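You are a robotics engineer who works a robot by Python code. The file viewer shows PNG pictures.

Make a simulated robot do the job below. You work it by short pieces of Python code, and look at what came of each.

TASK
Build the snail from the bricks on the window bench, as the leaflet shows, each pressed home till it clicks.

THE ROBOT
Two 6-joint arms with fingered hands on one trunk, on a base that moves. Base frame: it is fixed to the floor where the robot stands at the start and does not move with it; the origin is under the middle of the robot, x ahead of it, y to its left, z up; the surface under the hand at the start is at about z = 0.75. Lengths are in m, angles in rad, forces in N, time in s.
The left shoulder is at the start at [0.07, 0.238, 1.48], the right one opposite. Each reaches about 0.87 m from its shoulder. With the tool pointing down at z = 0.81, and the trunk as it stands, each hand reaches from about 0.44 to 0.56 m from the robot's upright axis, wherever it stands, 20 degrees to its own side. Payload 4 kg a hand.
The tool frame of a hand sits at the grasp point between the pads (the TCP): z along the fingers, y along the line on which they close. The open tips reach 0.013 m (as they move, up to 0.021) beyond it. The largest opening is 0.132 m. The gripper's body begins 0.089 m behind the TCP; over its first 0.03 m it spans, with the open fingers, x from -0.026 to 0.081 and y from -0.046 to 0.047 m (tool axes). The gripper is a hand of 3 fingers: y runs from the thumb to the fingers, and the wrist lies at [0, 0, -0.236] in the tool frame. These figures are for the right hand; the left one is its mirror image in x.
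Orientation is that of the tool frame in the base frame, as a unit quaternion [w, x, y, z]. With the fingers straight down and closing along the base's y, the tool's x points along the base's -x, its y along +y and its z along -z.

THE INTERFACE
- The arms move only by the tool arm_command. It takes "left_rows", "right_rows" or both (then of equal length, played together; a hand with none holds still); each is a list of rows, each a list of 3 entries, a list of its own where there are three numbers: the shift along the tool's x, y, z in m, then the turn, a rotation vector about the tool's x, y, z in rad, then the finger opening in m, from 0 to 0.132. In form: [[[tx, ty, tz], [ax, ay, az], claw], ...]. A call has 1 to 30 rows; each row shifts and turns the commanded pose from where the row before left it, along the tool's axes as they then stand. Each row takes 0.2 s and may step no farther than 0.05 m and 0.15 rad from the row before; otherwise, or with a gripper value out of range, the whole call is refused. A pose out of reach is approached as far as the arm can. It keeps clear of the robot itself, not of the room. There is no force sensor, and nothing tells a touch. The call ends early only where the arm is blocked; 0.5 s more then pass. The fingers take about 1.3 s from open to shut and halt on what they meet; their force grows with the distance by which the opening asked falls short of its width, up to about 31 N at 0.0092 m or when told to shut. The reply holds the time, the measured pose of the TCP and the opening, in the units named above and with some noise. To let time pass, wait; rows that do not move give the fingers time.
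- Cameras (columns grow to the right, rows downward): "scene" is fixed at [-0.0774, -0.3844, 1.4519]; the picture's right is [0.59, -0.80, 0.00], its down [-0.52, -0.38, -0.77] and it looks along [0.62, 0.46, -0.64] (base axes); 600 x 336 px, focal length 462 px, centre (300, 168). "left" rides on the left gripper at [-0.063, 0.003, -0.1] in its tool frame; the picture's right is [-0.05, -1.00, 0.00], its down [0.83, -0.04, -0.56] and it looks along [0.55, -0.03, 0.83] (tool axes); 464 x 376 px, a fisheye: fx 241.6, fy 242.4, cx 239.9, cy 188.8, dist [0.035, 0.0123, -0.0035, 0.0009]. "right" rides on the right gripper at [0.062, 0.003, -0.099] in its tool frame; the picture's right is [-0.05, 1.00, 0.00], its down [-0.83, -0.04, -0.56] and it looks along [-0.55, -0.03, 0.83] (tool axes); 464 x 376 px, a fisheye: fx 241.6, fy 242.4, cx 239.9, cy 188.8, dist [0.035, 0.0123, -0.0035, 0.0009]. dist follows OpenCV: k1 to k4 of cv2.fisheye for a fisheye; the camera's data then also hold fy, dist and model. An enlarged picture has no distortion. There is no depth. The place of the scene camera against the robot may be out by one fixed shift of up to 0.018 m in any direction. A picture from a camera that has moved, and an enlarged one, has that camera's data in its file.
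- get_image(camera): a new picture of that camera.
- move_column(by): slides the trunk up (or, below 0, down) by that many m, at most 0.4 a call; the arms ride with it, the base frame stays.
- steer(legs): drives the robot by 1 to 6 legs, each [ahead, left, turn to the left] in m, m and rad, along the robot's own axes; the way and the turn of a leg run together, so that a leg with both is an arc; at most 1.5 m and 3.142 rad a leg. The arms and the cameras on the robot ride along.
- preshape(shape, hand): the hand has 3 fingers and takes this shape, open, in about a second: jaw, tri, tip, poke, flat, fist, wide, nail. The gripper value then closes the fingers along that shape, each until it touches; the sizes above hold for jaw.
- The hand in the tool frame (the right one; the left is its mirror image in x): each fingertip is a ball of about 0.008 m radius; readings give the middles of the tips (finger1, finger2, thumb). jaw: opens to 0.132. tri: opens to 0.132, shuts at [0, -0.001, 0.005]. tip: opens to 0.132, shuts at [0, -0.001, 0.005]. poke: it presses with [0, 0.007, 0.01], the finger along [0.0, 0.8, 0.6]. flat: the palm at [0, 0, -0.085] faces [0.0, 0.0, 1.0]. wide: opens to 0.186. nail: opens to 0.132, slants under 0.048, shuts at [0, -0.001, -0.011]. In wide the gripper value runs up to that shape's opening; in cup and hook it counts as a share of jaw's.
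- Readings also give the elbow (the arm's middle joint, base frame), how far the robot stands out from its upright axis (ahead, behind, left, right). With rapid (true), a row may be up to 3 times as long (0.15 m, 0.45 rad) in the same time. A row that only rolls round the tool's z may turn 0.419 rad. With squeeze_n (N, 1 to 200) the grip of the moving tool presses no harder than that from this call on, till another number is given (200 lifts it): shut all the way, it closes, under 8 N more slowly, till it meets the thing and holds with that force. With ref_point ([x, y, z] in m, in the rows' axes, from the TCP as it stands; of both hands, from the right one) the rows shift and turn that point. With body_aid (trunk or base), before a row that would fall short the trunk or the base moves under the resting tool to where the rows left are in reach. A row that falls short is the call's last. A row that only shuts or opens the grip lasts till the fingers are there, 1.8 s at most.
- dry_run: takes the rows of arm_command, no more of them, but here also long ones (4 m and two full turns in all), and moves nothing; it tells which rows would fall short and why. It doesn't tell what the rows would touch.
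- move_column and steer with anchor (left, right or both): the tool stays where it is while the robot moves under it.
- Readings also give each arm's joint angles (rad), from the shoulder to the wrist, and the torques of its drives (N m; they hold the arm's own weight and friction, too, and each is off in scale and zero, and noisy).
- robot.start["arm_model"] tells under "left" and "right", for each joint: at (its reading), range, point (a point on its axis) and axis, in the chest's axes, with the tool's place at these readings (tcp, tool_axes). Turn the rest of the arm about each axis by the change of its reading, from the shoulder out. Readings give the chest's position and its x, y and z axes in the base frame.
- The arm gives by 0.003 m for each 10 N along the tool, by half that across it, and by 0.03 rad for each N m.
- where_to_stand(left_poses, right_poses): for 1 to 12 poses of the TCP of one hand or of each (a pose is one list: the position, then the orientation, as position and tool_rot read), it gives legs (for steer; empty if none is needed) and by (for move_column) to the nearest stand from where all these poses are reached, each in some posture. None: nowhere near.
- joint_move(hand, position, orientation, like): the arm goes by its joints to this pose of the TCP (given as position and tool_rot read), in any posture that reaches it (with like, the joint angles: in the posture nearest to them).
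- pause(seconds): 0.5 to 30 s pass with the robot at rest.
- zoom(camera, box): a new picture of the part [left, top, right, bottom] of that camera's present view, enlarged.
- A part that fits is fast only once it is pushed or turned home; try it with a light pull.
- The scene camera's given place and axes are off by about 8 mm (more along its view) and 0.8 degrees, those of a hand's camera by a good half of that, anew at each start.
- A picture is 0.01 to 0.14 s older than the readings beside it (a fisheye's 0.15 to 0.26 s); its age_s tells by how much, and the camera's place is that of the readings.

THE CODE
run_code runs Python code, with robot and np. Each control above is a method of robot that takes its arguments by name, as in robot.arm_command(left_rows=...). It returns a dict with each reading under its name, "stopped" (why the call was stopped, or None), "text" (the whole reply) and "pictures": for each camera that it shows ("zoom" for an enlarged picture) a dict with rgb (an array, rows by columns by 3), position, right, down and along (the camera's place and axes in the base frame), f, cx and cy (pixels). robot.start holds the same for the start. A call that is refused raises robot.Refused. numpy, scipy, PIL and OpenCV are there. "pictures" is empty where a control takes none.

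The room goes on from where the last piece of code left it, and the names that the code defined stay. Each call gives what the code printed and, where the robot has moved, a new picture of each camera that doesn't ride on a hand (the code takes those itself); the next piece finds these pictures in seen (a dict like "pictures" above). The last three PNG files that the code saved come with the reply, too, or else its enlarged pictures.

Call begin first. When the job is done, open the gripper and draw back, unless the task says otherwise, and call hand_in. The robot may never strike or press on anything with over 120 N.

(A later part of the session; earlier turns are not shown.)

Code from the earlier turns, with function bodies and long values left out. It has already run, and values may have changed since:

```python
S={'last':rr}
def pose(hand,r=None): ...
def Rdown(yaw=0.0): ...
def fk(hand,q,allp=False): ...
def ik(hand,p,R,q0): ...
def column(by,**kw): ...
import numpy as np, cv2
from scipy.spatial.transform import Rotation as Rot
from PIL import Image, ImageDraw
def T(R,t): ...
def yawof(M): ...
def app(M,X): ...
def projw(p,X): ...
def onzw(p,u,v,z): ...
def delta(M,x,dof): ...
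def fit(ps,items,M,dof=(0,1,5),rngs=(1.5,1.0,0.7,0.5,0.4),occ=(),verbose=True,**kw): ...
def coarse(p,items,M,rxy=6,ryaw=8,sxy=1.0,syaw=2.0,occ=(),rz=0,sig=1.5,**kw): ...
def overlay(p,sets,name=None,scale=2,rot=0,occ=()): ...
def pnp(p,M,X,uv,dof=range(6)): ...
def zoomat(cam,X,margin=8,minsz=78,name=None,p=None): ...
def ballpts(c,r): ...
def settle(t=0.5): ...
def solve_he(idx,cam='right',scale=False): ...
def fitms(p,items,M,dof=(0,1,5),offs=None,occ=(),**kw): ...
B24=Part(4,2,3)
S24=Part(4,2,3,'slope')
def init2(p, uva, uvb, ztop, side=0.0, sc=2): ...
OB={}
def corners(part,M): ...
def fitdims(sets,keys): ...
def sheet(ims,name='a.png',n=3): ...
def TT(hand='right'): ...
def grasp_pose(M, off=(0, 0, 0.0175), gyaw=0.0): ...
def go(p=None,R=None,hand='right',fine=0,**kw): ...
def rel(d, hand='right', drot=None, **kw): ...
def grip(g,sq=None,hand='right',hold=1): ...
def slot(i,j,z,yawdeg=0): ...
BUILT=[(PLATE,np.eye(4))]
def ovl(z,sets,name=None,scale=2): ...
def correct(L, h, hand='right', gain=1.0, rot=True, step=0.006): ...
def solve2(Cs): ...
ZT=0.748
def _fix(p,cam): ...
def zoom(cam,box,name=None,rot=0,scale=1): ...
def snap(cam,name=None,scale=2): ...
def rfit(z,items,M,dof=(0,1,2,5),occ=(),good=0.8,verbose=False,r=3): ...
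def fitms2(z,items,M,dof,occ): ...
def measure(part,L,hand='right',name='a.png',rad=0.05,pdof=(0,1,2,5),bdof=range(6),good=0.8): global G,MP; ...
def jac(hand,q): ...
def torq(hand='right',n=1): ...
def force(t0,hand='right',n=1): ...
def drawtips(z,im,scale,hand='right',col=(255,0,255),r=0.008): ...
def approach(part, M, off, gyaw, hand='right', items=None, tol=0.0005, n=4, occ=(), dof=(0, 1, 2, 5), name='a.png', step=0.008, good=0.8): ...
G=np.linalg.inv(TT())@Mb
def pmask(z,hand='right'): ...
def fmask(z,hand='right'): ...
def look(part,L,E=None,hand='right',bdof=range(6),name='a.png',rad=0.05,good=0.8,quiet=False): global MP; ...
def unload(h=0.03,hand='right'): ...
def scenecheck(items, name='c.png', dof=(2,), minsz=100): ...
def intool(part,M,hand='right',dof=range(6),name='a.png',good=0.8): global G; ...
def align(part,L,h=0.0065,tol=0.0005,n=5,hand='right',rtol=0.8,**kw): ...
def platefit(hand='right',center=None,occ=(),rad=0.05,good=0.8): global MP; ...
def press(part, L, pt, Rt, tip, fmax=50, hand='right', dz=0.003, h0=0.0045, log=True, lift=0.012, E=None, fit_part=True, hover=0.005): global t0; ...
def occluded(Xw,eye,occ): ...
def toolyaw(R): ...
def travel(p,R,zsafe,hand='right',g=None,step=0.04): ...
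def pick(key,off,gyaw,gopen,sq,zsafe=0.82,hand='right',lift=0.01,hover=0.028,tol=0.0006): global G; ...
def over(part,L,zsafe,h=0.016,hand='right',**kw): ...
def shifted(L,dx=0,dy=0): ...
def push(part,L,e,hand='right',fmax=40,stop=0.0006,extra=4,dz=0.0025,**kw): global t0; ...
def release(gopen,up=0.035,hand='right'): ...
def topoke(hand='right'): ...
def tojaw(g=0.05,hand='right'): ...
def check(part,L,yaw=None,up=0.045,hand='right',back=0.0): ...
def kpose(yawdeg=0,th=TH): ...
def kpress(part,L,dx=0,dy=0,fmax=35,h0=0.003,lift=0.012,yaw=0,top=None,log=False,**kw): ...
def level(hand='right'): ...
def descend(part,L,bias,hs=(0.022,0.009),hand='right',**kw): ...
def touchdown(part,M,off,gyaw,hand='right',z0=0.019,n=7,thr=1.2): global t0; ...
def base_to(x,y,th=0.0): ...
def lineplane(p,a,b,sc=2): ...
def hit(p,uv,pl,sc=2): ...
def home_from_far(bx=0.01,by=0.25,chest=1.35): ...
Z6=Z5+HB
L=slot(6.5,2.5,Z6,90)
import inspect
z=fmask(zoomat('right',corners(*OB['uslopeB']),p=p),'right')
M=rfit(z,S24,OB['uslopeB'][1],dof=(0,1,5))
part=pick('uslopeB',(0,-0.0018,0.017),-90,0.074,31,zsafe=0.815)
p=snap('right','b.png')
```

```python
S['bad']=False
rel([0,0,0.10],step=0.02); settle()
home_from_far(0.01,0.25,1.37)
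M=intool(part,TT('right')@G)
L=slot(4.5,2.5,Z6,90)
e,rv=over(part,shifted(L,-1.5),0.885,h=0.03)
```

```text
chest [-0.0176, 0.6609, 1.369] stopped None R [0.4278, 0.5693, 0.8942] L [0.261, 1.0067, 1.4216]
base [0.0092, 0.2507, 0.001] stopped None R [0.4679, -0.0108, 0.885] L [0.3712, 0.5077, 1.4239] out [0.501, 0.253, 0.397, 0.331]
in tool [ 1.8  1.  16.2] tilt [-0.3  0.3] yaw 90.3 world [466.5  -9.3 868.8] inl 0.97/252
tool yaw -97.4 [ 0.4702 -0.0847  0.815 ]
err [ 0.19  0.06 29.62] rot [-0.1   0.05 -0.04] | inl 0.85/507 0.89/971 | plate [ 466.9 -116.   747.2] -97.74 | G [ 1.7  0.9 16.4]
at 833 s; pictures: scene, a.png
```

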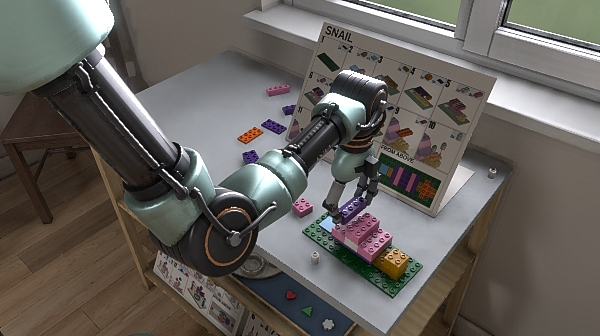

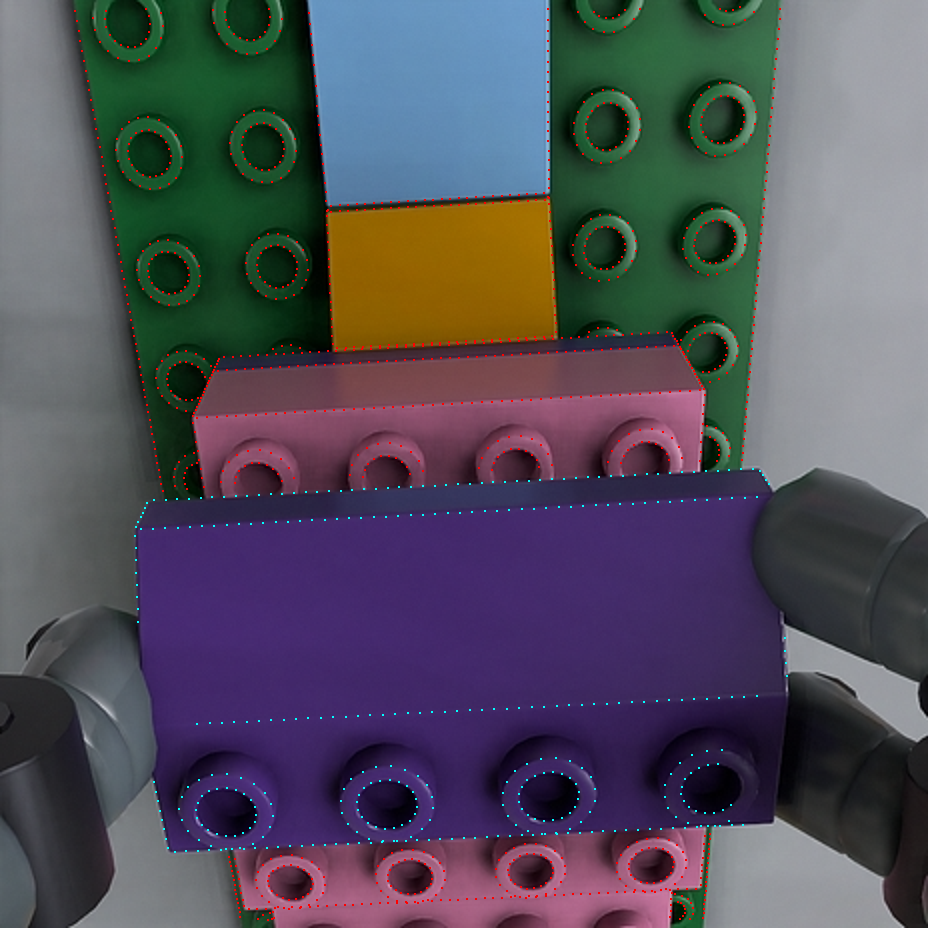

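```python
t0=torq(n=2)
for h in (0.021,0.014,0.009):
    e,rv=align(part,shifted(L,-1.5),h=h,tol=0.0009,n=1); print(force(t0,n=2).round(1))
    if S['slip'] or S['bad']: break
```

```text
err [-0.15 -0.78 21.94] rot [-0.05  0.09 -0.03] | inl 0.84/508 0.89/893 | plate [ 466.1 -114.4  748.3] -97.77 | G [ 1.8  0.9 16.4]
[-0.3 -0.3  1.1]
err [-0.1   0.06 14.65] rot [ 0.23 -0.23  0.49] | inl 0.84/507 0.92/913 | plate [ 468.7 -116.6  747.7] -97.79 | G [ 1.7  0.9 16.4]
[-0.1 -0.3  0.6]
err [-0.04 -0.08  8.96] rot [-0.26 -0.02 -0.04] | inl 0.84/507 0.94/952 | plate [ 467.5 -115.7  748.4] -97.86 | G [ 1.7  0.9 16.4]
[-0.1 -0.4  0.3]
at 839 s; pictures: scene, a.png
```

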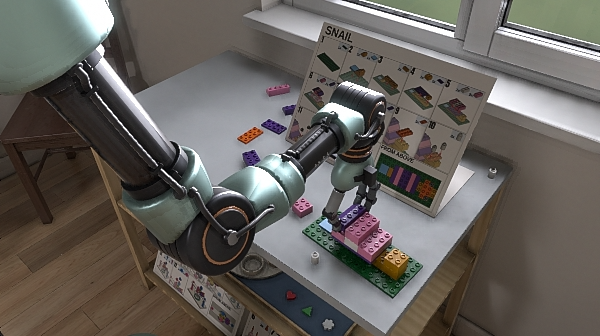

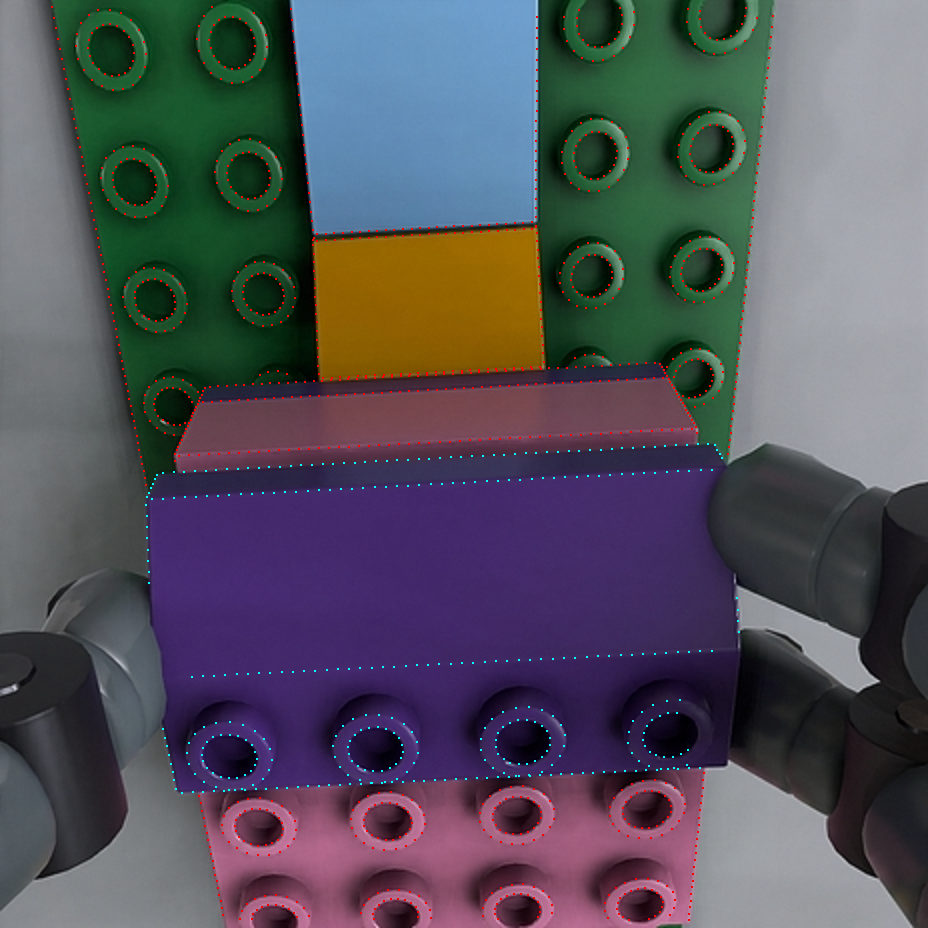

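```python
e,rv=align(part,shifted(L,-0.2),h=0.0062,tol=0.0005,n=4); print(force(t0,n=2).round(1))
if not (S['slip'] or S['bad']):
    e=e+np.array([-0.0002,0,0])
    e,rv=push(part,L,e,fmax=32,stop=0.0008,extra=6,dz=0.003)
```

```text
err [-0.22 -0.3   5.97] rot [-0.21  0.13 -0.01] | inl 0.85/508 0.93/955 | plate [ 466.2 -115.8  748.3] -97.84 | G [ 1.8  0.9 16.3]
[0.  0.1 0.8]
err [-0.03 -0.08  3.7 ] rot [-0.33  0.34 -0.23] | inl 0.83/496 0.93/972 | plate [ 468.2 -115.3  748.4] -97.85 | G [ 1.8  0.9 16.3]
     F [-0.2  0.1  1. ]
err [-0.05 -0.06  3.39] rot [-0.34  0.45 -0.25] | inl 0.85/500 0.92/975 | plate [ 468.2 -115.4  748.4] -97.83 | G [ 1.8  0.9 16.2]
     F [-1.   1.1  4.3]
err [-0.12 -0.09  3.29] rot [-0.08  0.19 -0.18] | inl 0.84/492 0.93/990 | plate [ 467.6 -115.3  747.5] -97.78 | G [ 1.8  0.9 15.9]
     F [-1.1 -0.6  8.6]
err [-0.12 -0.04  3.1 ] rot [-0.01  0.17 -0.21] | inl 0.83/492 0.94/972 | plate [ 467.6 -115.4  747.5] -97.76 | G [ 1.8  0.8 15.6]
     F [-2.  -0.8 13.3]
err [-0.22 -0.03  3.04] rot [-0.08  0.11 -0.25] | inl 0.83/490 0.95/951 | plate [ 466.1 -117.4  747.4] -97.79 | G [ 1.7  0.9 15.4]
     F [-1.  -1.4 17. ]
err [-0.15  0.    2.75] rot [-0.64  0.36 -0.34] | inl 0.86/491 0.93/970 | plate [ 467.8 -116.3  747.6] -97.56 | G [ 1.8  0.8 14.8]
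     F [-0.3 -0.3 20.5]
err [-0.23  0.42  1.13] rot [ 0.56 -1.56  0.26] | inl 0.80/484 0.94/962 | plate [ 466.9 -117.3  747.3] -97.58 | G [ 1.9  1.3 13.7]
     F [-0.3  0.4 21.4]
err [-0.01 -0.06 -0.04] rot [-0.3  -0.1  -0.22] | inl 0.81/491 0.94/995 | plate [ 466.7 -116.8  746.8] -97.82 | G [ 1.6  0.8 14.3]
     F [-1.4 -1.  25.5]
err [ 0.08 -0.09 -0.21] rot [-0.36  0.09 -0.25] | inl 0.82/500 0.96/970 | plate [ 467.1 -117.   748.5] -97.7 | G [ 1.6  0.5 13.9]
     F [-1.2  0.8 30.6]
err [ 0.04 -0.08 -0.17] rot [-0.22 -0.04 -0.18] | inl 0.81/496 0.94/1036 | plate [ 467.4 -115.8  746.9] -97.77 | G [ 1.6  0.4 11.6]
     F [-1.2 -0.2 32.2]
SLIP
     unloaded F [-0.  -1.2  2.4]
at 853 s; pictures: scene, a.png
```

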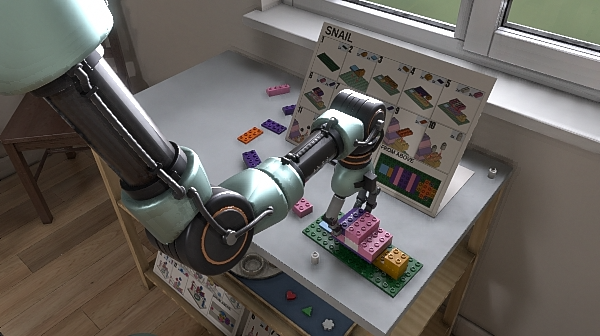

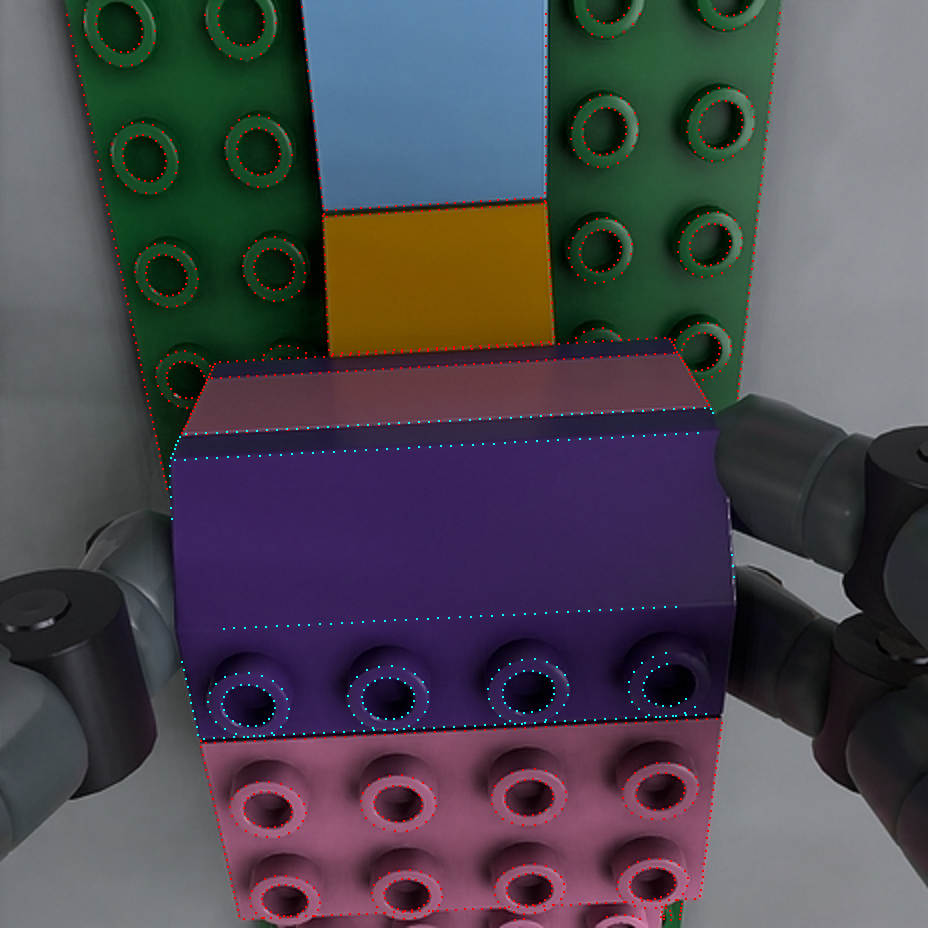

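```python
release(0.08,up=0.04)
e,rv=check(part,L)
z=scenecheck([(part,L)],dof=(2,3,4))
```

```text
grip 0.0792 [[12.2, 47.5, 6.4], [-11.4, 48.2, 4.5], [0.1, -49.1, 3.4]]
look [ 0.    0.   -0.03] rot [ 0.14 -0.43 -0.  ] | inl 0.90/580 0.95/1107 | plate [ 467.9 -115.4  748.4] -97.37
scene plate [ 468.  -115.5  748.4] inl 0.64
   scene: height -0.33 tilt [-0.5  -0.71 -0.  ] inl 0.67/280
at 858 s; pictures: scene, a.png, c.png
```

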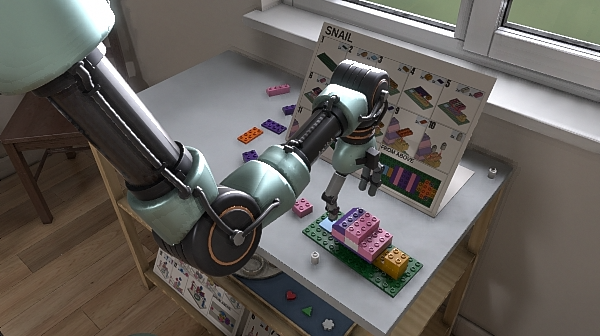

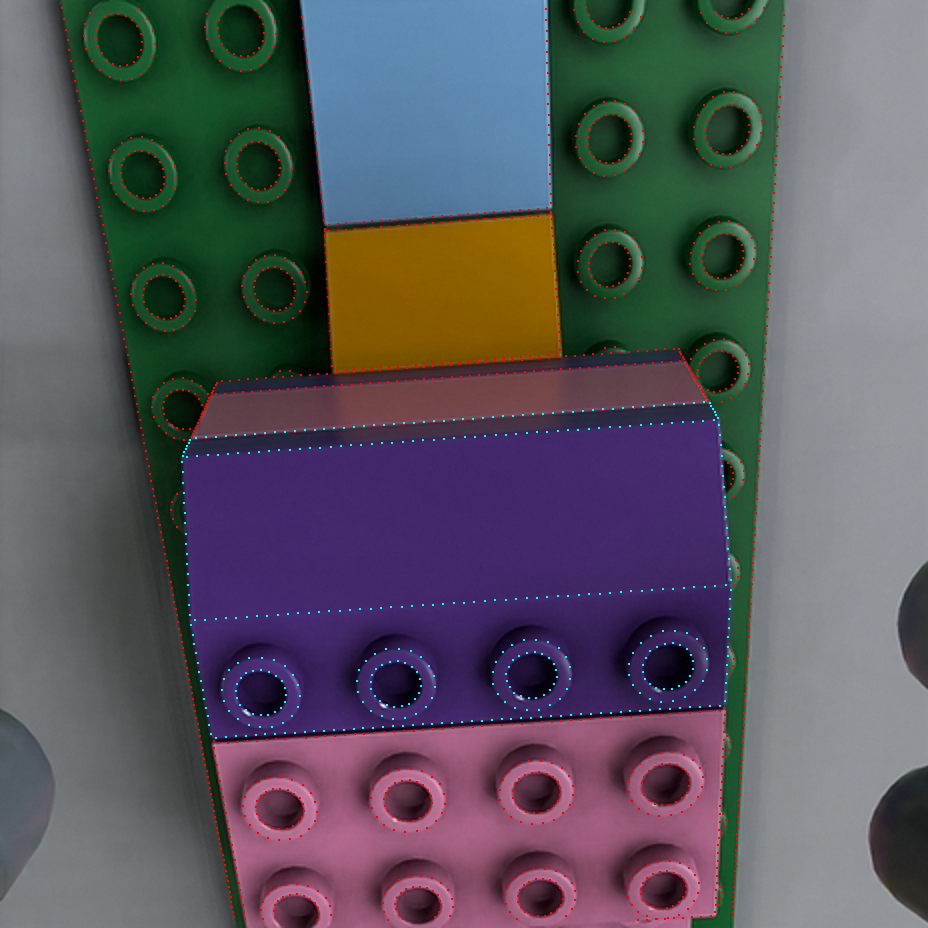

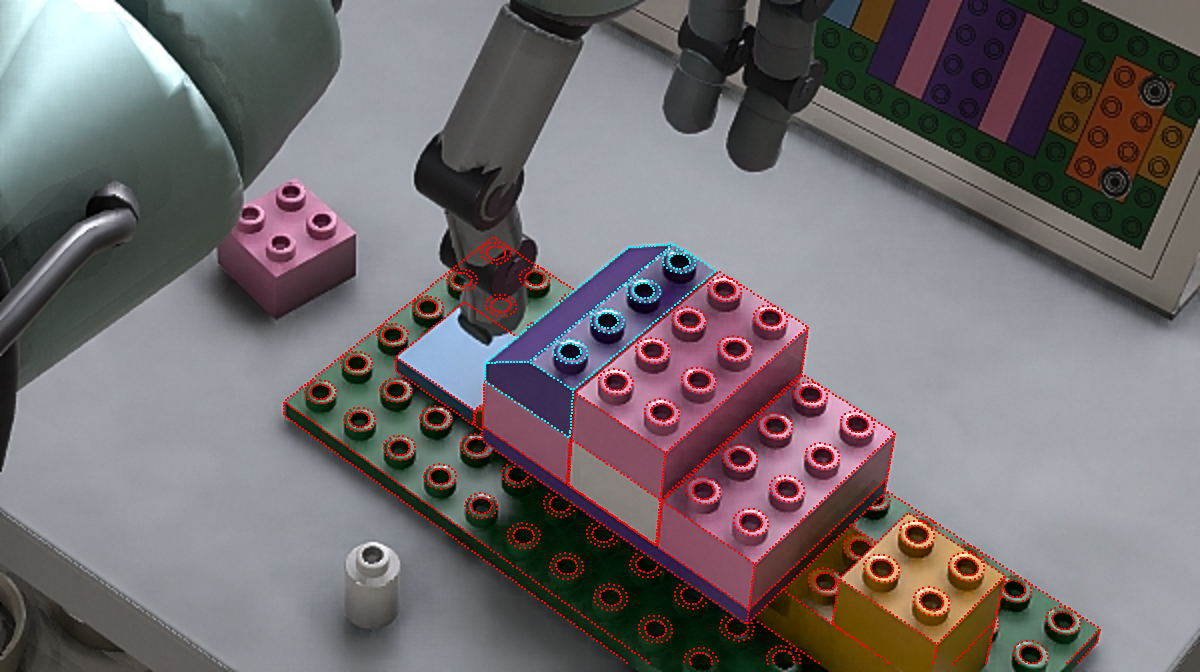

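```python
BUILT.append((part,L))
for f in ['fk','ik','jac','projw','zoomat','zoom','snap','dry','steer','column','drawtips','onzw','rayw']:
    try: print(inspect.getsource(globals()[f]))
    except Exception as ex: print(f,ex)
go(pose('right')[0]+[0,0,0.04],verbose=False); settle()
am=robot.start['arm_model']['right']; print(am)
print({k:v for k,v in S['last'].items() if k not in('text','pictures')})
```

```text
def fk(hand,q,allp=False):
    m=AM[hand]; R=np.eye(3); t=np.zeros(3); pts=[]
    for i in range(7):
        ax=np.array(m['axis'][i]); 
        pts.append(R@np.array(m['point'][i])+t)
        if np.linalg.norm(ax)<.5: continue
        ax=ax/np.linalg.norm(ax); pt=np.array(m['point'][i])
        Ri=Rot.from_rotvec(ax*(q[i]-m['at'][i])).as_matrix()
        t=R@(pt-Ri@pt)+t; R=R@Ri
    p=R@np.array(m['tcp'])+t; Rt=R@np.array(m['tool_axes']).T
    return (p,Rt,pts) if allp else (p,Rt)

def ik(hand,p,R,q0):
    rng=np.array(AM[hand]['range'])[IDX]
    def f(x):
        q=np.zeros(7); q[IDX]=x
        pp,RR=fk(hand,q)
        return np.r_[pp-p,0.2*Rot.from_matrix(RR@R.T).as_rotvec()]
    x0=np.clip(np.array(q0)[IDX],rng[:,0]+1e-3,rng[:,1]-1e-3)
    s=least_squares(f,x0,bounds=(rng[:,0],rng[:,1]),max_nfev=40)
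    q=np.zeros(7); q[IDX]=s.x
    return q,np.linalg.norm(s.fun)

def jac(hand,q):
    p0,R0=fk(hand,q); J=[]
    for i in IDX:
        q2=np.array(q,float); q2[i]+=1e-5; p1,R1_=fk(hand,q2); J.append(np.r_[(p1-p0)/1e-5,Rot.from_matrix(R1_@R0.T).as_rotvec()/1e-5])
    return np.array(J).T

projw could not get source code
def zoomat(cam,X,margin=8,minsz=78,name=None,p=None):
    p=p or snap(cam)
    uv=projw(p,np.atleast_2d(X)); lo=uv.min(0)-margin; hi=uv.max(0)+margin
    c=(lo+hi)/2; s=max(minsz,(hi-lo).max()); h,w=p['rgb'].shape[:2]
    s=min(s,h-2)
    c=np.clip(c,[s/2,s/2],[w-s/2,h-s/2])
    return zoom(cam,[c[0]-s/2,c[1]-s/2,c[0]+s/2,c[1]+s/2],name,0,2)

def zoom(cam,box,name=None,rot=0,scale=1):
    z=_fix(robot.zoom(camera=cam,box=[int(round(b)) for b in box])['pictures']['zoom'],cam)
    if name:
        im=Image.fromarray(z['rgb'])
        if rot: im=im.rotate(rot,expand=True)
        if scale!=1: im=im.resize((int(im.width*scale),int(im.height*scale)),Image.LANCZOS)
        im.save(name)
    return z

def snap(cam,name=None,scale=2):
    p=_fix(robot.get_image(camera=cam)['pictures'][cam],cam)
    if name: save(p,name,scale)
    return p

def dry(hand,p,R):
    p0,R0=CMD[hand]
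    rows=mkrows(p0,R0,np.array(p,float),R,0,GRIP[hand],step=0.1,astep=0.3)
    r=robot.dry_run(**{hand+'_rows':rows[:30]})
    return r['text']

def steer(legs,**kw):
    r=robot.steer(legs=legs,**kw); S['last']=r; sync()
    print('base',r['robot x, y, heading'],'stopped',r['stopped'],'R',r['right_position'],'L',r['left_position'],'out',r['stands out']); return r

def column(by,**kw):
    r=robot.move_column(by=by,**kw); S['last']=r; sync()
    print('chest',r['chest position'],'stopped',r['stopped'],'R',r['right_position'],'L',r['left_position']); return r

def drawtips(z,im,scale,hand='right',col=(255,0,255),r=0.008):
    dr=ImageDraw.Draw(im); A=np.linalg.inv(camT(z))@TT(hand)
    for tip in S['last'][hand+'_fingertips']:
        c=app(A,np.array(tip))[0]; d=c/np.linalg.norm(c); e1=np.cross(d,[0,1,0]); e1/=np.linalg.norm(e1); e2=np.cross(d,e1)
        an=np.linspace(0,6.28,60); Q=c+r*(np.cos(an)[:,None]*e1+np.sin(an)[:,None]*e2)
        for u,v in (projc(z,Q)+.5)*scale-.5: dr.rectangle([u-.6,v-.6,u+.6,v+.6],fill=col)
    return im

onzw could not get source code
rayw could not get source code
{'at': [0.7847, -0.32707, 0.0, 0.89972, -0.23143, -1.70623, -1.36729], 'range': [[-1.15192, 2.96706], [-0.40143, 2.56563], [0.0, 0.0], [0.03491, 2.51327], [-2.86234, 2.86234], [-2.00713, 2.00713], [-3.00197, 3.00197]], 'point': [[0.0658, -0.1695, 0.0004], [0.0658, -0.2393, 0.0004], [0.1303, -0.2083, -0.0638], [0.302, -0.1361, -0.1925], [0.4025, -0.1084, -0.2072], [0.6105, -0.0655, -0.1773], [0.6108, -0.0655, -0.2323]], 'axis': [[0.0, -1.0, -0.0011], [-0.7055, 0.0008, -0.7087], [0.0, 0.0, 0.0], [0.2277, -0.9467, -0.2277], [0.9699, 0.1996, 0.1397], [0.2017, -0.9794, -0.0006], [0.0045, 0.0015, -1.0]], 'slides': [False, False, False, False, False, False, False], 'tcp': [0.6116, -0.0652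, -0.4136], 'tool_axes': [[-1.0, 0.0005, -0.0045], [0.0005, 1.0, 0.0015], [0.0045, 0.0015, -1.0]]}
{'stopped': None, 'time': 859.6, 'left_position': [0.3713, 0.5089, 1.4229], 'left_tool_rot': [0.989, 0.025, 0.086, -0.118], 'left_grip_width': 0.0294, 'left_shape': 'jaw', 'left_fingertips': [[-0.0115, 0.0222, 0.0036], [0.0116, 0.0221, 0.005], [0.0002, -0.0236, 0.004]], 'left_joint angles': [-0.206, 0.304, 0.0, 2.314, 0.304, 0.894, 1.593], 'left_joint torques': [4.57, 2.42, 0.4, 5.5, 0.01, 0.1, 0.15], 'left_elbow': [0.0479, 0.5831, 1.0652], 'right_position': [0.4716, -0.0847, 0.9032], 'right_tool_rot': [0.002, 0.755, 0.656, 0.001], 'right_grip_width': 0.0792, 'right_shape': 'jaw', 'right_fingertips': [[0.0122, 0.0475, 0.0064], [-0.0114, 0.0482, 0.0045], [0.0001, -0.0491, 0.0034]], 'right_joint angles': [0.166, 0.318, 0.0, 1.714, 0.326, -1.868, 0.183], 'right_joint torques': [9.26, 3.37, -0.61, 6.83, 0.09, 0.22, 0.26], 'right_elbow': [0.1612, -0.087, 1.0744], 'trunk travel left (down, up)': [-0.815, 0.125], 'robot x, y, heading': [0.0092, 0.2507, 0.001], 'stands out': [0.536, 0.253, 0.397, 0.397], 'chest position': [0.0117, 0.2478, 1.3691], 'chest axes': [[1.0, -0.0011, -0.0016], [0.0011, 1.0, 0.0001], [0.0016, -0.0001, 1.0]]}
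at 860 s; pictures: scene
```

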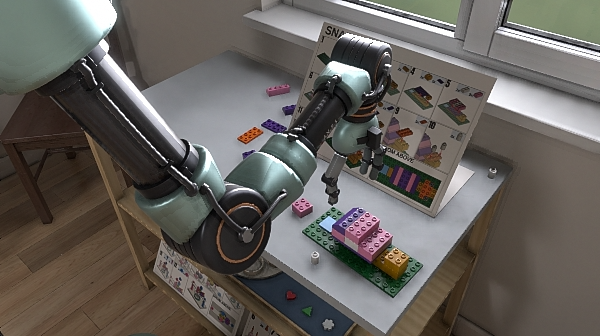

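```python
def chestT(r=None):
    r=r or S['last']; return T(np.array(r['chest axes']).T,r['chest position'])
def cyl(c,ax,r,h0,h1,n=24,m=4):
    ax=ax/np.linalg.norm(ax); e1=np.cross(ax,[0.3,0.5,0.81]); e1/=np.linalg.norm(e1); e2=np.cross(ax,e1)
    an=np.linspace(0,2*np.pi,n,endpoint=False); C=r*(np.cos(an)[:,None]*e1+np.sin(an)[:,None]*e2)
    return np.vstack([c+C+ax*h for h in np.linspace(h0,h1,m)])
def boxp(lo,hi,n=5):
    g=[np.linspace(lo[k],hi[k],n) for k in range(3)]; P=np.array(np.meshgrid(*g)).reshape(3,-1).T
    on=sum(np.isclose(P[:,k],lo[k])|np.isclose(P[:,k],hi[k]) for k in range(3)); return P[on>=2]
def armpts(q,C,hand='right'):
    p,Rt,pts=fk(hand,q,True); J=jac(hand,q); ax=J[3:].T
    W=T(Rt,p); out={}
    out['wrist']=cyl(pts[5],ax[4],0.042,-0.04,0.04)
    d=pts[5]-pts[4]; Ld=np.linalg.norm(d)
    out['fore']=cyl(pts[4],d,0.04,0,Ld-0.04,m=8)
    out['neck']=cyl(p,-Rt[:,2],0.04,0.14,0.19)
    out['palm']=app(W,boxp([-0.028,-0.047,-0.138],[0.028,0.047,-0.089]))
    out['cam']=app(W,boxp([0.028,-0.022,-0.135],[0.081,0.022,-0.089]))
    return {k:app(C,v) for k,v in out.items()}
def drawarm(z,name,sc=2):
    im=Image.fromarray(z['rgb']).resize((z['rgb'].shape[1]*sc,z['rgb'].shape[0]*sc),Image.LANCZOS); dr=ImageDraw.Draw(im)
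    A=armpts(S['last']['right_joint angles'],chestT())
    for (k,P),col in zip(A.items(),[(255,0,0),(0,255,0),(0,128,255),(255,255,0),(255,0,255)]):
        for u,v in (projw(z,P)+.5)*sc-.5: dr.rectangle([u-1,v-1,u+1,v+1],fill=col)
    im.save(name)
z=zoom('scene',[190,20,510,200]); drawarm(z,'a.png')
go(None,Rdown(np.radians(-190)),verbose=False); settle()
z=zoom('scene',[190,20,510,200]); drawarm(z,'b.png')
```

```text
at 863 s; pictures: scene, a.png, b.png
```

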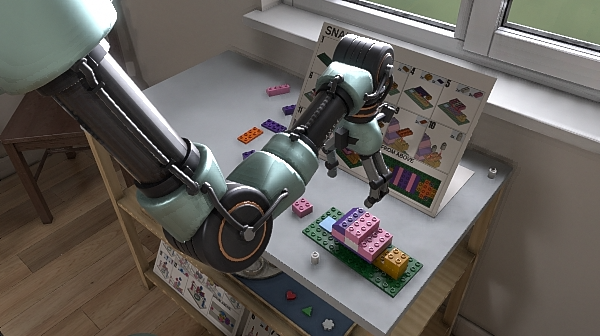

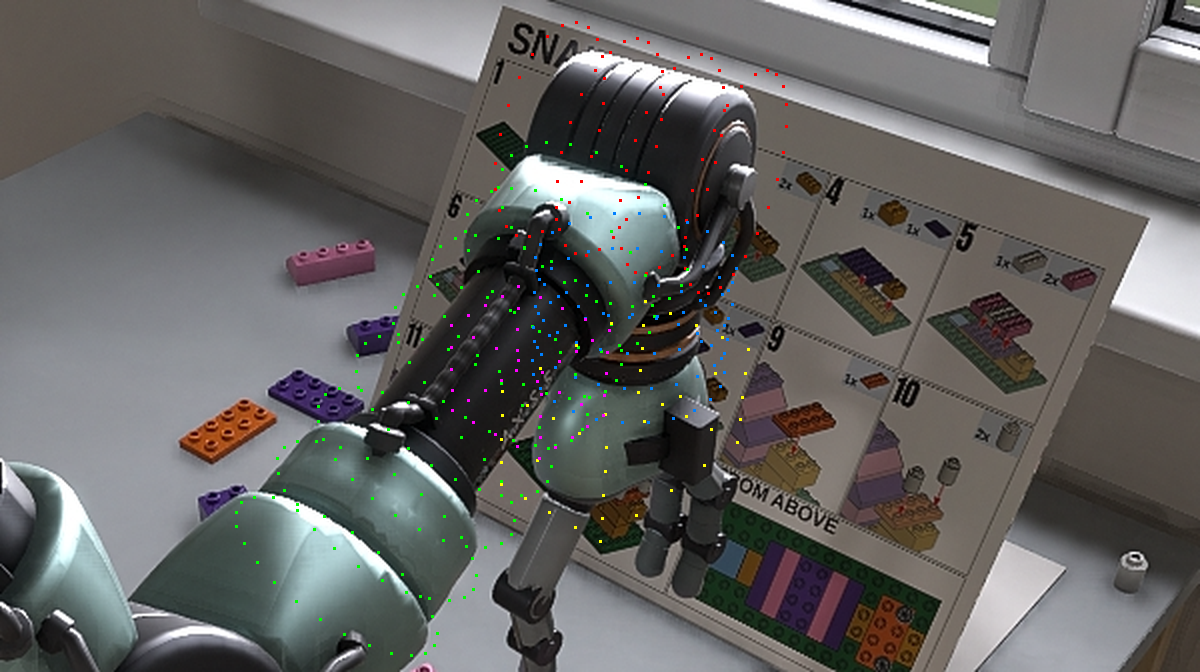

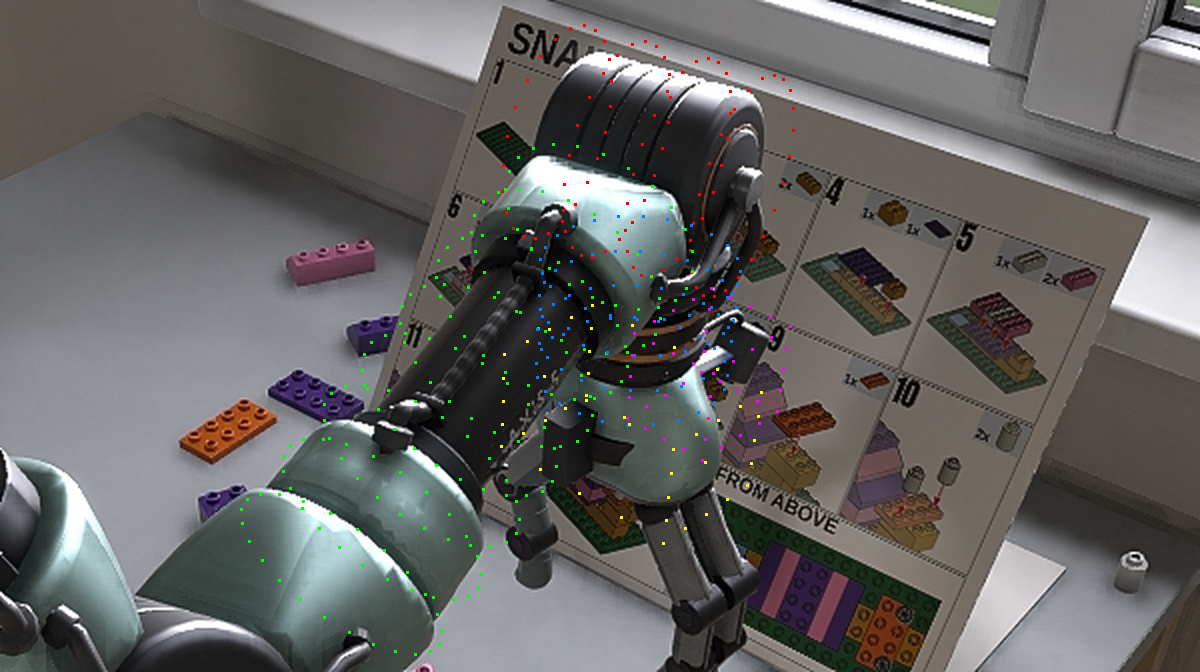

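```python
LO=np.array([0.659,0.22,ZT]); LU=np.array([-0.059,-0.998,0]); LV=np.array([0.998,-0.059,0]); LS=np.cos(np.radians(56))*LV+np.sin(np.radians(56))*np.array([0,0,1.]); LLEN=0.30; LW=0.426
SILL=dict(x=0.845,z0=0.914,z1=0.94)
def d_leaf(P):
    Q=P-LO; a=Q@LU; s=Q@LS; n=Q@np.cross(LU,LS)
    return np.sqrt(np.maximum(0,np.maximum(-a,a-LW))**2+np.maximum(0,np.maximum(-s,s-LLEN))**2+n**2)
def d_sill(P):
    dx=np.maximum(0,SILL['x']+(P[:,1]-0.30)*0.0612-P[:,0]); dz=np.maximum(0,np.maximum(SILL['z0']-P[:,2],P[:,2]-SILL['z1']))
    return np.hypot(dx,dz)
def armpts(q,C,hand='right',g=0.07):
    p,Rt,pts=fk(hand,q,True); J=jac(hand,q); ax=J[3:].T
    W=T(Rt,p); out={}
    out['wrist']=cyl(pts[5],ax[4],0.038,-0.045,0.045,m=6)
    d=pts[5]-pts[4]; Ld=np.linalg.norm(d)
    out['fore']=cyl(pts[4],d,0.043,-0.1,Ld-0.03,m=20)
    out['neck']=cyl(p,-Rt[:,2],0.04,0.14,0.2,m=6)
    out['palm']=app(W,np.r_[boxp([-0.028,-0.047,-0.138],[0.028,0.047,-0.089],8),boxp([-0.055,-0.02,-0.15],[-0.028,0.02,-0.119],4)])
    out['cam']=app(W,boxp([0.028,-0.022,-0.135],[0.081,0.022,-0.089],6))
    w=max(0.045,g/2+0.03)
    out['fing']=app(W,np.r_[boxp([-0.022,-w,-0.089],[0.022,w,-0.02],8)])
    return {k:app(C,v) for k,v in out.items()}
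def standT(bx,by,th,cz): return T(Rot.from_euler('z',th).as_matrix(),[bx+0.002,by-0.002,cz])
Q0=np.array([0.5,0.2,0,1.2,0.0,-1.7,0.0])
def reach(p,R,st,g=0.07,q0=None,hand='right'):
    C=standT(*st); Wc=np.linalg.inv(C)@T(R,p); best=None
    for q6 in ((0.0,-1.8,1.8) if q0 is None else (None,)):
        qq=np.array(Q0 if q0 is None else q0,float)
        if q6 is not None: qq[6]=q6
        q,er=ik(hand,Wc[:3,3],Wc[:3,:3],qq)
        if best is None or er<best[1]-1e-5: best=(q,er)
        if er<1e-4: break
    q,er=best; A=armpts(q,C,hand,g)
    dl={k:d_leaf(v).min() for k,v in A.items()}; ds={k:d_sill(v).min() for k,v in A.items()}; dt={k:v[:,2].min()-ZT for k,v in A.items()}
    f=lambda d:(min(d,key=d.get),round(min(d.values())*1000))
    return q,er,f(dl),f(ds),f(dt)
Mu=OB['uslopeA'][1]
for gy in (-90,90):
    gp,gR=grasp_pose(Mu,(0,-0.0018,0.017),np.radians(gy))
    for st in [(0.10,0.55,0,1.18),(0.10,0.55,0.3,1.18),(0.10,0.5,0.5,1.2),(0.10,0.5,0.6,1.25),(0.10,0.55,0.6,1.2),(0.10,0.45,0.8,1.25),(0.10,0.45,0.9,1.3)]:
        q,er,a,b,c=reach(gp,gR,st); print(gy,st,np.round(q,2),'err %.1f'%(er*1000),a,b,c)
```

```text
-90 (0.1, 0.55, 0, 1.18) [ 1.13  0.04  0.    0.31  0.02 -1.44  0.56] err 0.0 ('palm', 13) ('cam', 15) ('fing', 37)
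-90 (0.1, 0.55, 0.3, 1.18) [ 0.64  0.45  0.    1.09  0.36 -1.77  0.7 ] err 0.0 ('palm', 13) ('cam', 15) ('fing', 37)
-90 (0.1, 0.5, 0.5, 1.2) [ 0.37  0.68  0.    1.29  0.63 -1.72  0.93] err 0.0 ('palm', 13) ('cam', 15) ('fing', 37)
-90 (0.1, 0.5, 0.6, 1.25) [ 0.18  0.8   0.    1.25  0.78 -1.53  0.98] err 0.0 ('palm', 13) ('cam', 15) ('fing', 37)
-90 (0.1, 0.55, 0.6, 1.2) [ 0.07  1.02  0.    1.33  1.02 -1.51  1.  ] err 0.0 ('palm', 13) ('cam', 15) ('fing', 37)
-90 (0.1, 0.45, 0.8, 1.25) [-0.23  1.11  0.    1.4   1.15 -1.28  1.24] err 0.0 ('palm', 13) ('cam', 15) ('fing', 37)
-90 (0.1, 0.45, 0.9, 1.3) [-0.41  1.13  0.    1.29  1.26 -1.06  1.22] err 0.0 ('palm', 13) ('cam', 15) ('fing', 37)
90 (0.1, 0.55, 0, 1.18) [ 1.13  0.04  0.    0.31  0.02 -1.44 -2.58] err 0.0 ('cam', 3) ('palm', 15) ('fing', 37)
90 (0.1, 0.55, 0.3, 1.18) [ 0.64  0.45  0.    1.09  0.36 -1.77 -2.45] err 0.0 ('cam', 3) ('palm', 15) ('fing', 37)
90 (0.1, 0.5, 0.5, 1.2) [ 0.37  0.68  0.    1.29  0.63 -1.72 -2.22] err 0.0 ('cam', 3) ('palm', 15) ('fing', 37)
90 (0.1, 0.5, 0.6, 1.25) [ 0.18  0.8   0.    1.25  0.78 -1.53 -2.17] err 0.0 ('cam', 3) ('palm', 15) ('fing', 37)
90 (0.1, 0.55, 0.6, 1.2) [ 0.07  1.02  0.    1.33  1.02 -1.51 -2.14] err 0.0 ('cam', 3) ('palm', 15) ('fing', 37)
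90 (0.1, 0.45, 0.8, 1.25) [-0.23  1.11  0.    1.4   1.15 -1.28 -1.9 ] err 0.0 ('cam', 3) ('palm', 15) ('fing', 37)
90 (0.1, 0.45, 0.9, 1.3) [-0.41  1.13  0.    1.29  1.25 -1.06 -1.93] err 0.0 ('cam', 3) ('palm', 15) ('fing', 37)
at 863 s; pictures: none, as the robot has not moved
```

```python
S['bad']=False
go([0.48,-0.01,0.90],Rdown(np.radians(-150)),verbose=False)
base_to(0.085,0.52,0.4)
column(1.28-S['last']['chest position'][2],anchor='right')
go([0.66,0.42,0.85],Rdown(np.radians(-150)),verbose=False); settle(); print(S['bad'],pose('right')[0])
pA=snap('right','a.png')
```

```text
base [0.0845, 0.5206, 0.352] stopped stopped in leg 2: the robot was blocked (the scanner: something stands in the base's way); the commanded pose is now the measured one R [0.6186, 0.4399, 0.9018] L [0.3394, 0.8911, 1.4221] out [0.554, 0.265, 0.397, 0.332]
Traceback (most recent call last):
  File "code111", line 3, in <module>
    base_to(0.085,0.52,0.4)
    ~~~~~~~^^^^^^^^^^^^^^^^
  File "code90", line 8, in base_to
    if r['stopped']: raise RuntimeError(r['stopped'])
                     ^^^^^^^^^^^^^^^^^^^^^^^^^^^^^^^^
RuntimeError: stopped in leg 2: the robot was blocked (the scanner: something stands in the base's way); the commanded pose is now the measured one
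at 872 s; pictures: scene
```

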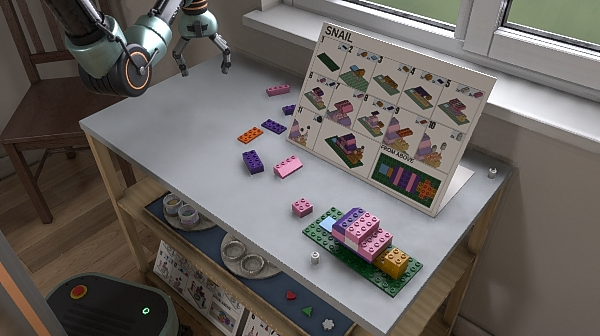

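```python
base_to(0.065,0.52,0.352)
column(1.26-S['last']['chest position'][2],anchor='right')
S['bad']=False
go([0.66,0.42,0.85],Rdown(np.radians(-150)),verbose=False); settle(); print(S['bad'],pose('right')[0])
def drawroom(p,name,sc=2):
    im=Image.fromarray(p['rgb']).resize((p['rgb'].shape[1]*sc,p['rgb'].shape[0]*sc),Image.LANCZOS); dr=ImageDraw.Draw(im)
    ys=np.linspace(-0.3,0.8,111); t=np.linspace(0,1,40)[:,None]
    sets=[(np.c_[SILL['x']+(ys-0.3)*0.0612,ys,ys*0+SILL['z0']],(255,0,0)),(np.c_[SILL['x']+(ys-0.3)*0.0612,ys,ys*0+SILL['z1']],(255,128,0)),
          (np.vstack([LO+t*LS*LLEN,LO+t*LU*LW,LO+LS*LLEN+t*LU*LW,LO+LU*LW+t*LS*LLEN]),(0,255,0))]
    for P,col in sets:
        P=P[((P-p['position'])@np.array(p['along']))>0.02]
        if len(P):
            for u,v in (projw(p,P)+.5)*sc-.5: dr.rectangle([u-1,v-1,u+1,v+1],fill=col)
    im.save(name)
pA=snap('right'); drawroom(pA,'a.png')
go([0.62,0.42,0.87],Rdown(np.radians(0))@Rot.from_euler('y',np.radians(-30)).as_matrix(),verbose=False); settle(); print(S['bad'],pose('right'))
pB=snap('right'); drawroom(pB,'b.png')
```

```text
base [0.0682, 0.5214, 0.349] stopped None R [0.5976, 0.4395, 0.9009] L [0.3163, 0.8899, 1.4228] out [0.552, 0.253, 0.397, 0.332]
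chest [0.0706, 0.5219, 1.3407] stopped None R [0.5991, 0.4387, 0.9031] L [0.319, 0.8889, 1.3946]
False [0.6607 0.4213 0.8473]
False (array([0.6193, 0.4206, 0.8694]), array([[-0.8649, -0.0063,  0.5019],
       [-0.0053,  1.    ,  0.0035],
       [-0.5019,  0.0004, -0.8649]]))
at 882 s; pictures: scene, a.png, b.png
```

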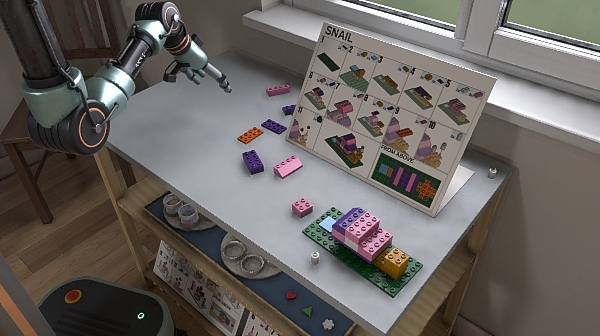

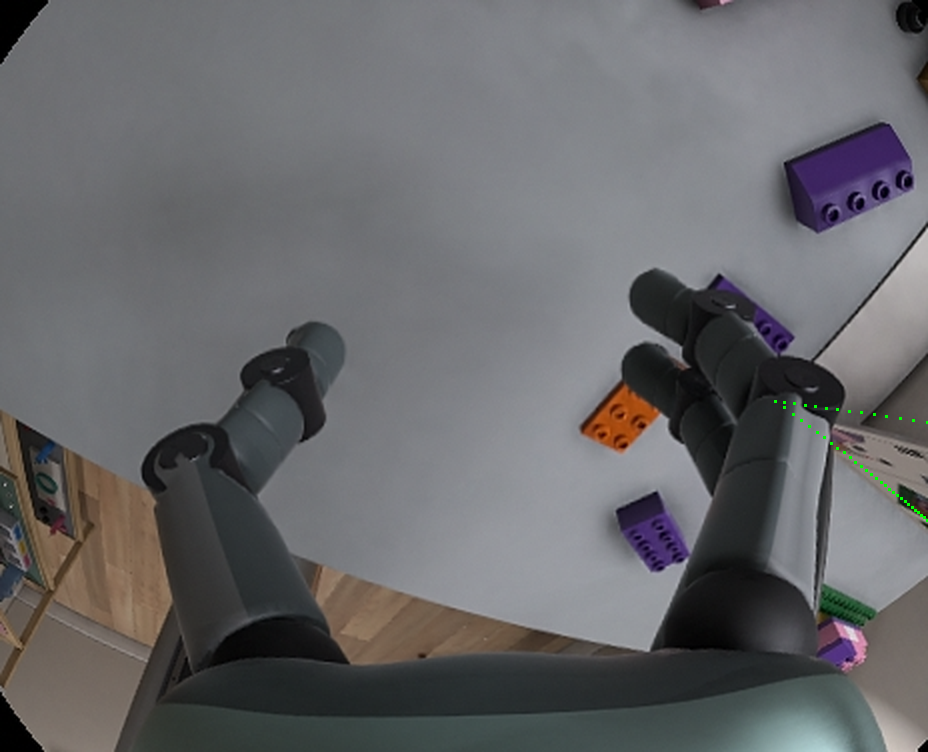

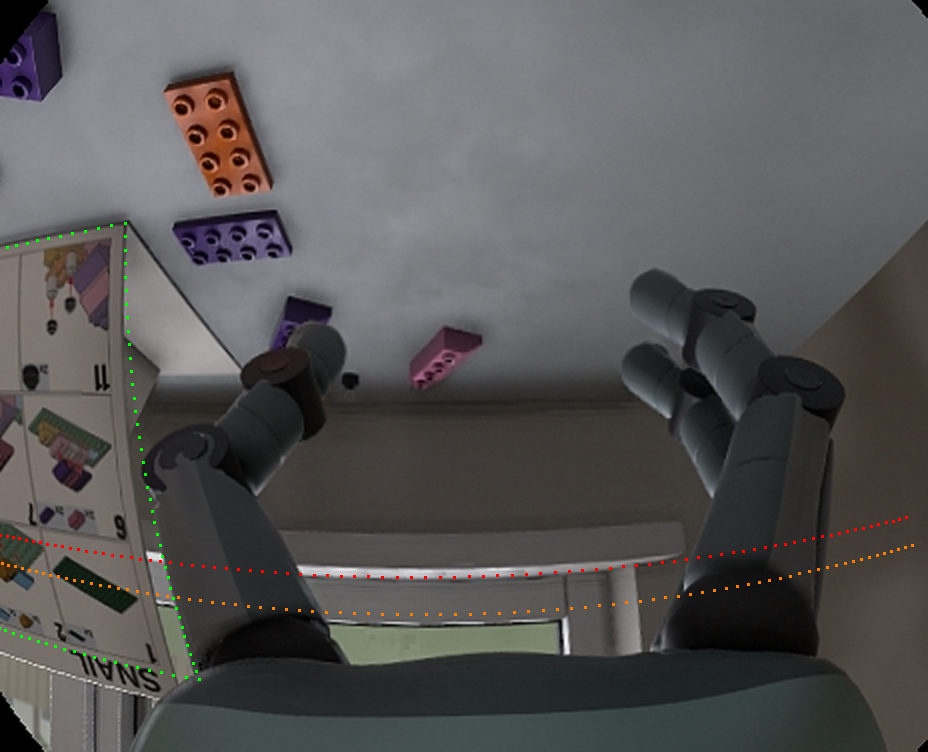

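```python
z1=zoom('right',[190,230,370,320],'a.png')
go([0.66,0.45,0.99],Rdown(np.radians(0))@Rot.from_euler('y',np.radians(-20)).as_matrix(),verbose=False); settle(); print(S['bad'],pose('right')[0])
pC=snap('right'); drawroom(pC,'b.png')
zs=zoom('scene',[225,0,345,68],'c.png')
print(z1['rgb'].shape,zs['rgb'].shape)
```

```text
False [0.6597 0.4482 0.9919]
(464, 464, 3) (336, 600, 3)
at 885 s; pictures: scene, a.png, b.png, c.png
```

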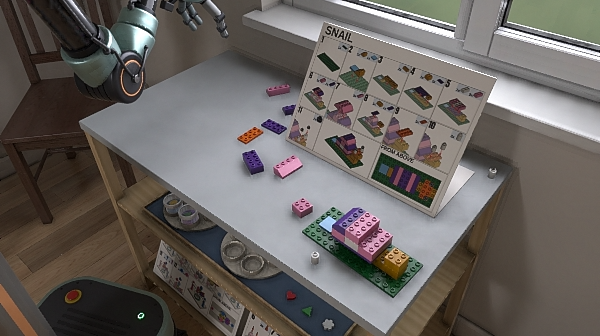

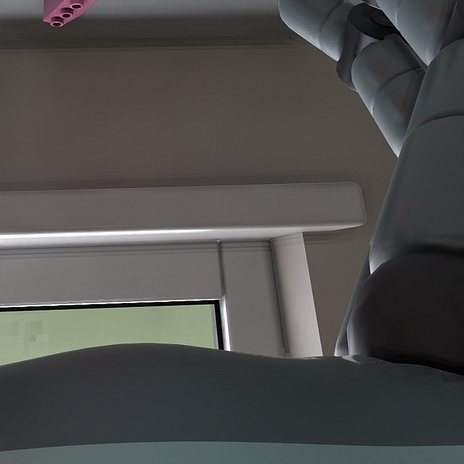

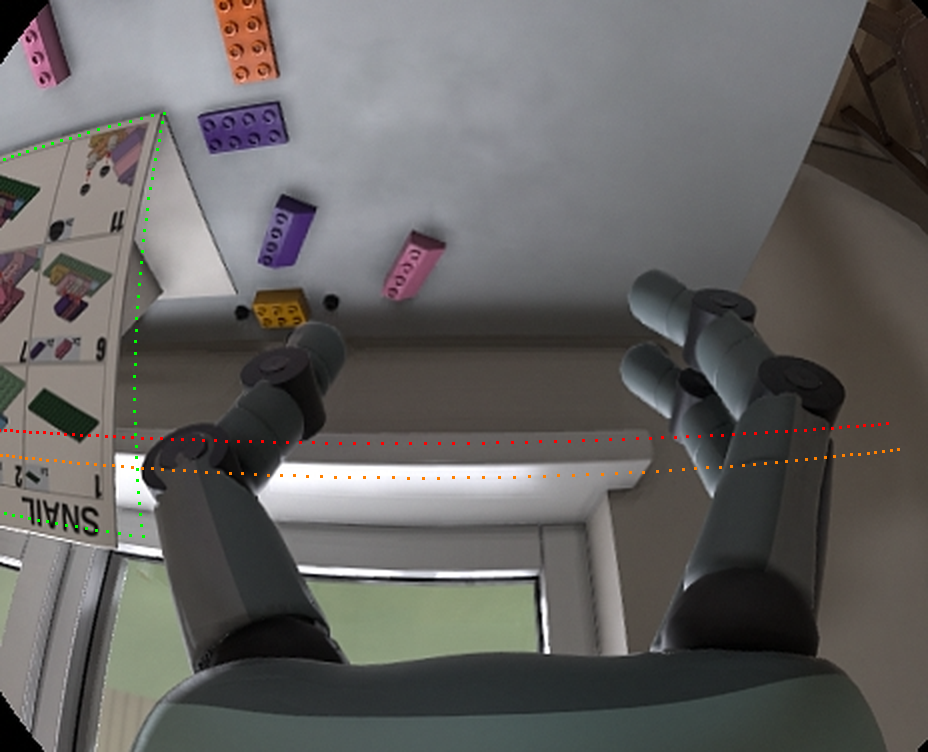

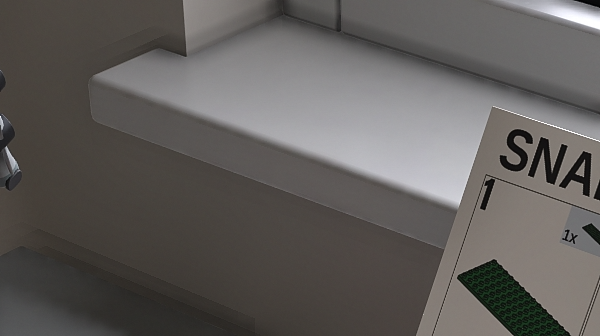

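```python
def tri3(obs):
    A=np.zeros((3,3)); b=np.zeros(3); rays=[]
    for p_,u,v in obs:
        o=np.array(p_['position']); X=onzw(p_,u,v,o[2]-0.1); d=X-o
        if d@np.array(p_['along'])<0: d=-d
        d/=np.linalg.norm(d); Pm=np.eye(3)-np.outer(d,d); A+=Pm; b+=Pm@o; rays.append((o,Pm))
    X=np.linalg.solve(A,b); return X,[round(np.linalg.norm(Pm@(X-o))*1000,1) for o,Pm in rays]
print(tri3([(z1,357,183),(pC,648/2,430/2),(zs,92,120)]))
print(tri3([(z1,365,222),(pC,651/2,458/2),(zs,89,80)]))
print(tri3([(z1,357,183),(pC,648/2,430/2)]))
print(tri3([(z1,365,222),(pC,651/2,458/2)]))
print('leaf top',tri3([(pC,116/2,547/2),(zs,492,107)]))
print('leaf foot',onzw(pC,165/2,113/2,ZT+0.002),onzw(pC,236/2,293/2,ZT+0.002),onzw(pC,160/2,298/2,ZT+0.002))
print('black2',onzw(pC,242/2,313/2,ZT+0.005),'black1',onzw(pC,331.5/2,302.5/2,ZT+0.005))
```

```text
(array([0.9751, 0.6021, 0.8692]), [np.float64(1.1), np.float64(16.7), np.float64(17.8)])
(array([0.9741, 0.5999, 0.8968]), [np.float64(0.7), np.float64(14.6), np.float64(14.8)])
(array([0.9317, 0.5863, 0.8732]), [np.float64(1.0), np.float64(1.0)])
(array([0.9341, 0.585 , 0.8988]), [np.float64(0.1), np.float64(0.1)])
leaf top (array([0.8215, 0.2035, 1.0186]), [np.float64(13.6), np.float64(13.6)])
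leaf foot [0.6587 0.2221 0.75  ] [0.8467 0.205  0.75  ] [0.8402 0.114  0.75  ]
black2 [0.8716 0.2014 0.753 ] black1 [0.8686 0.2998 0.753 ]
at 885 s; pictures: none, as the robot has not moved
```

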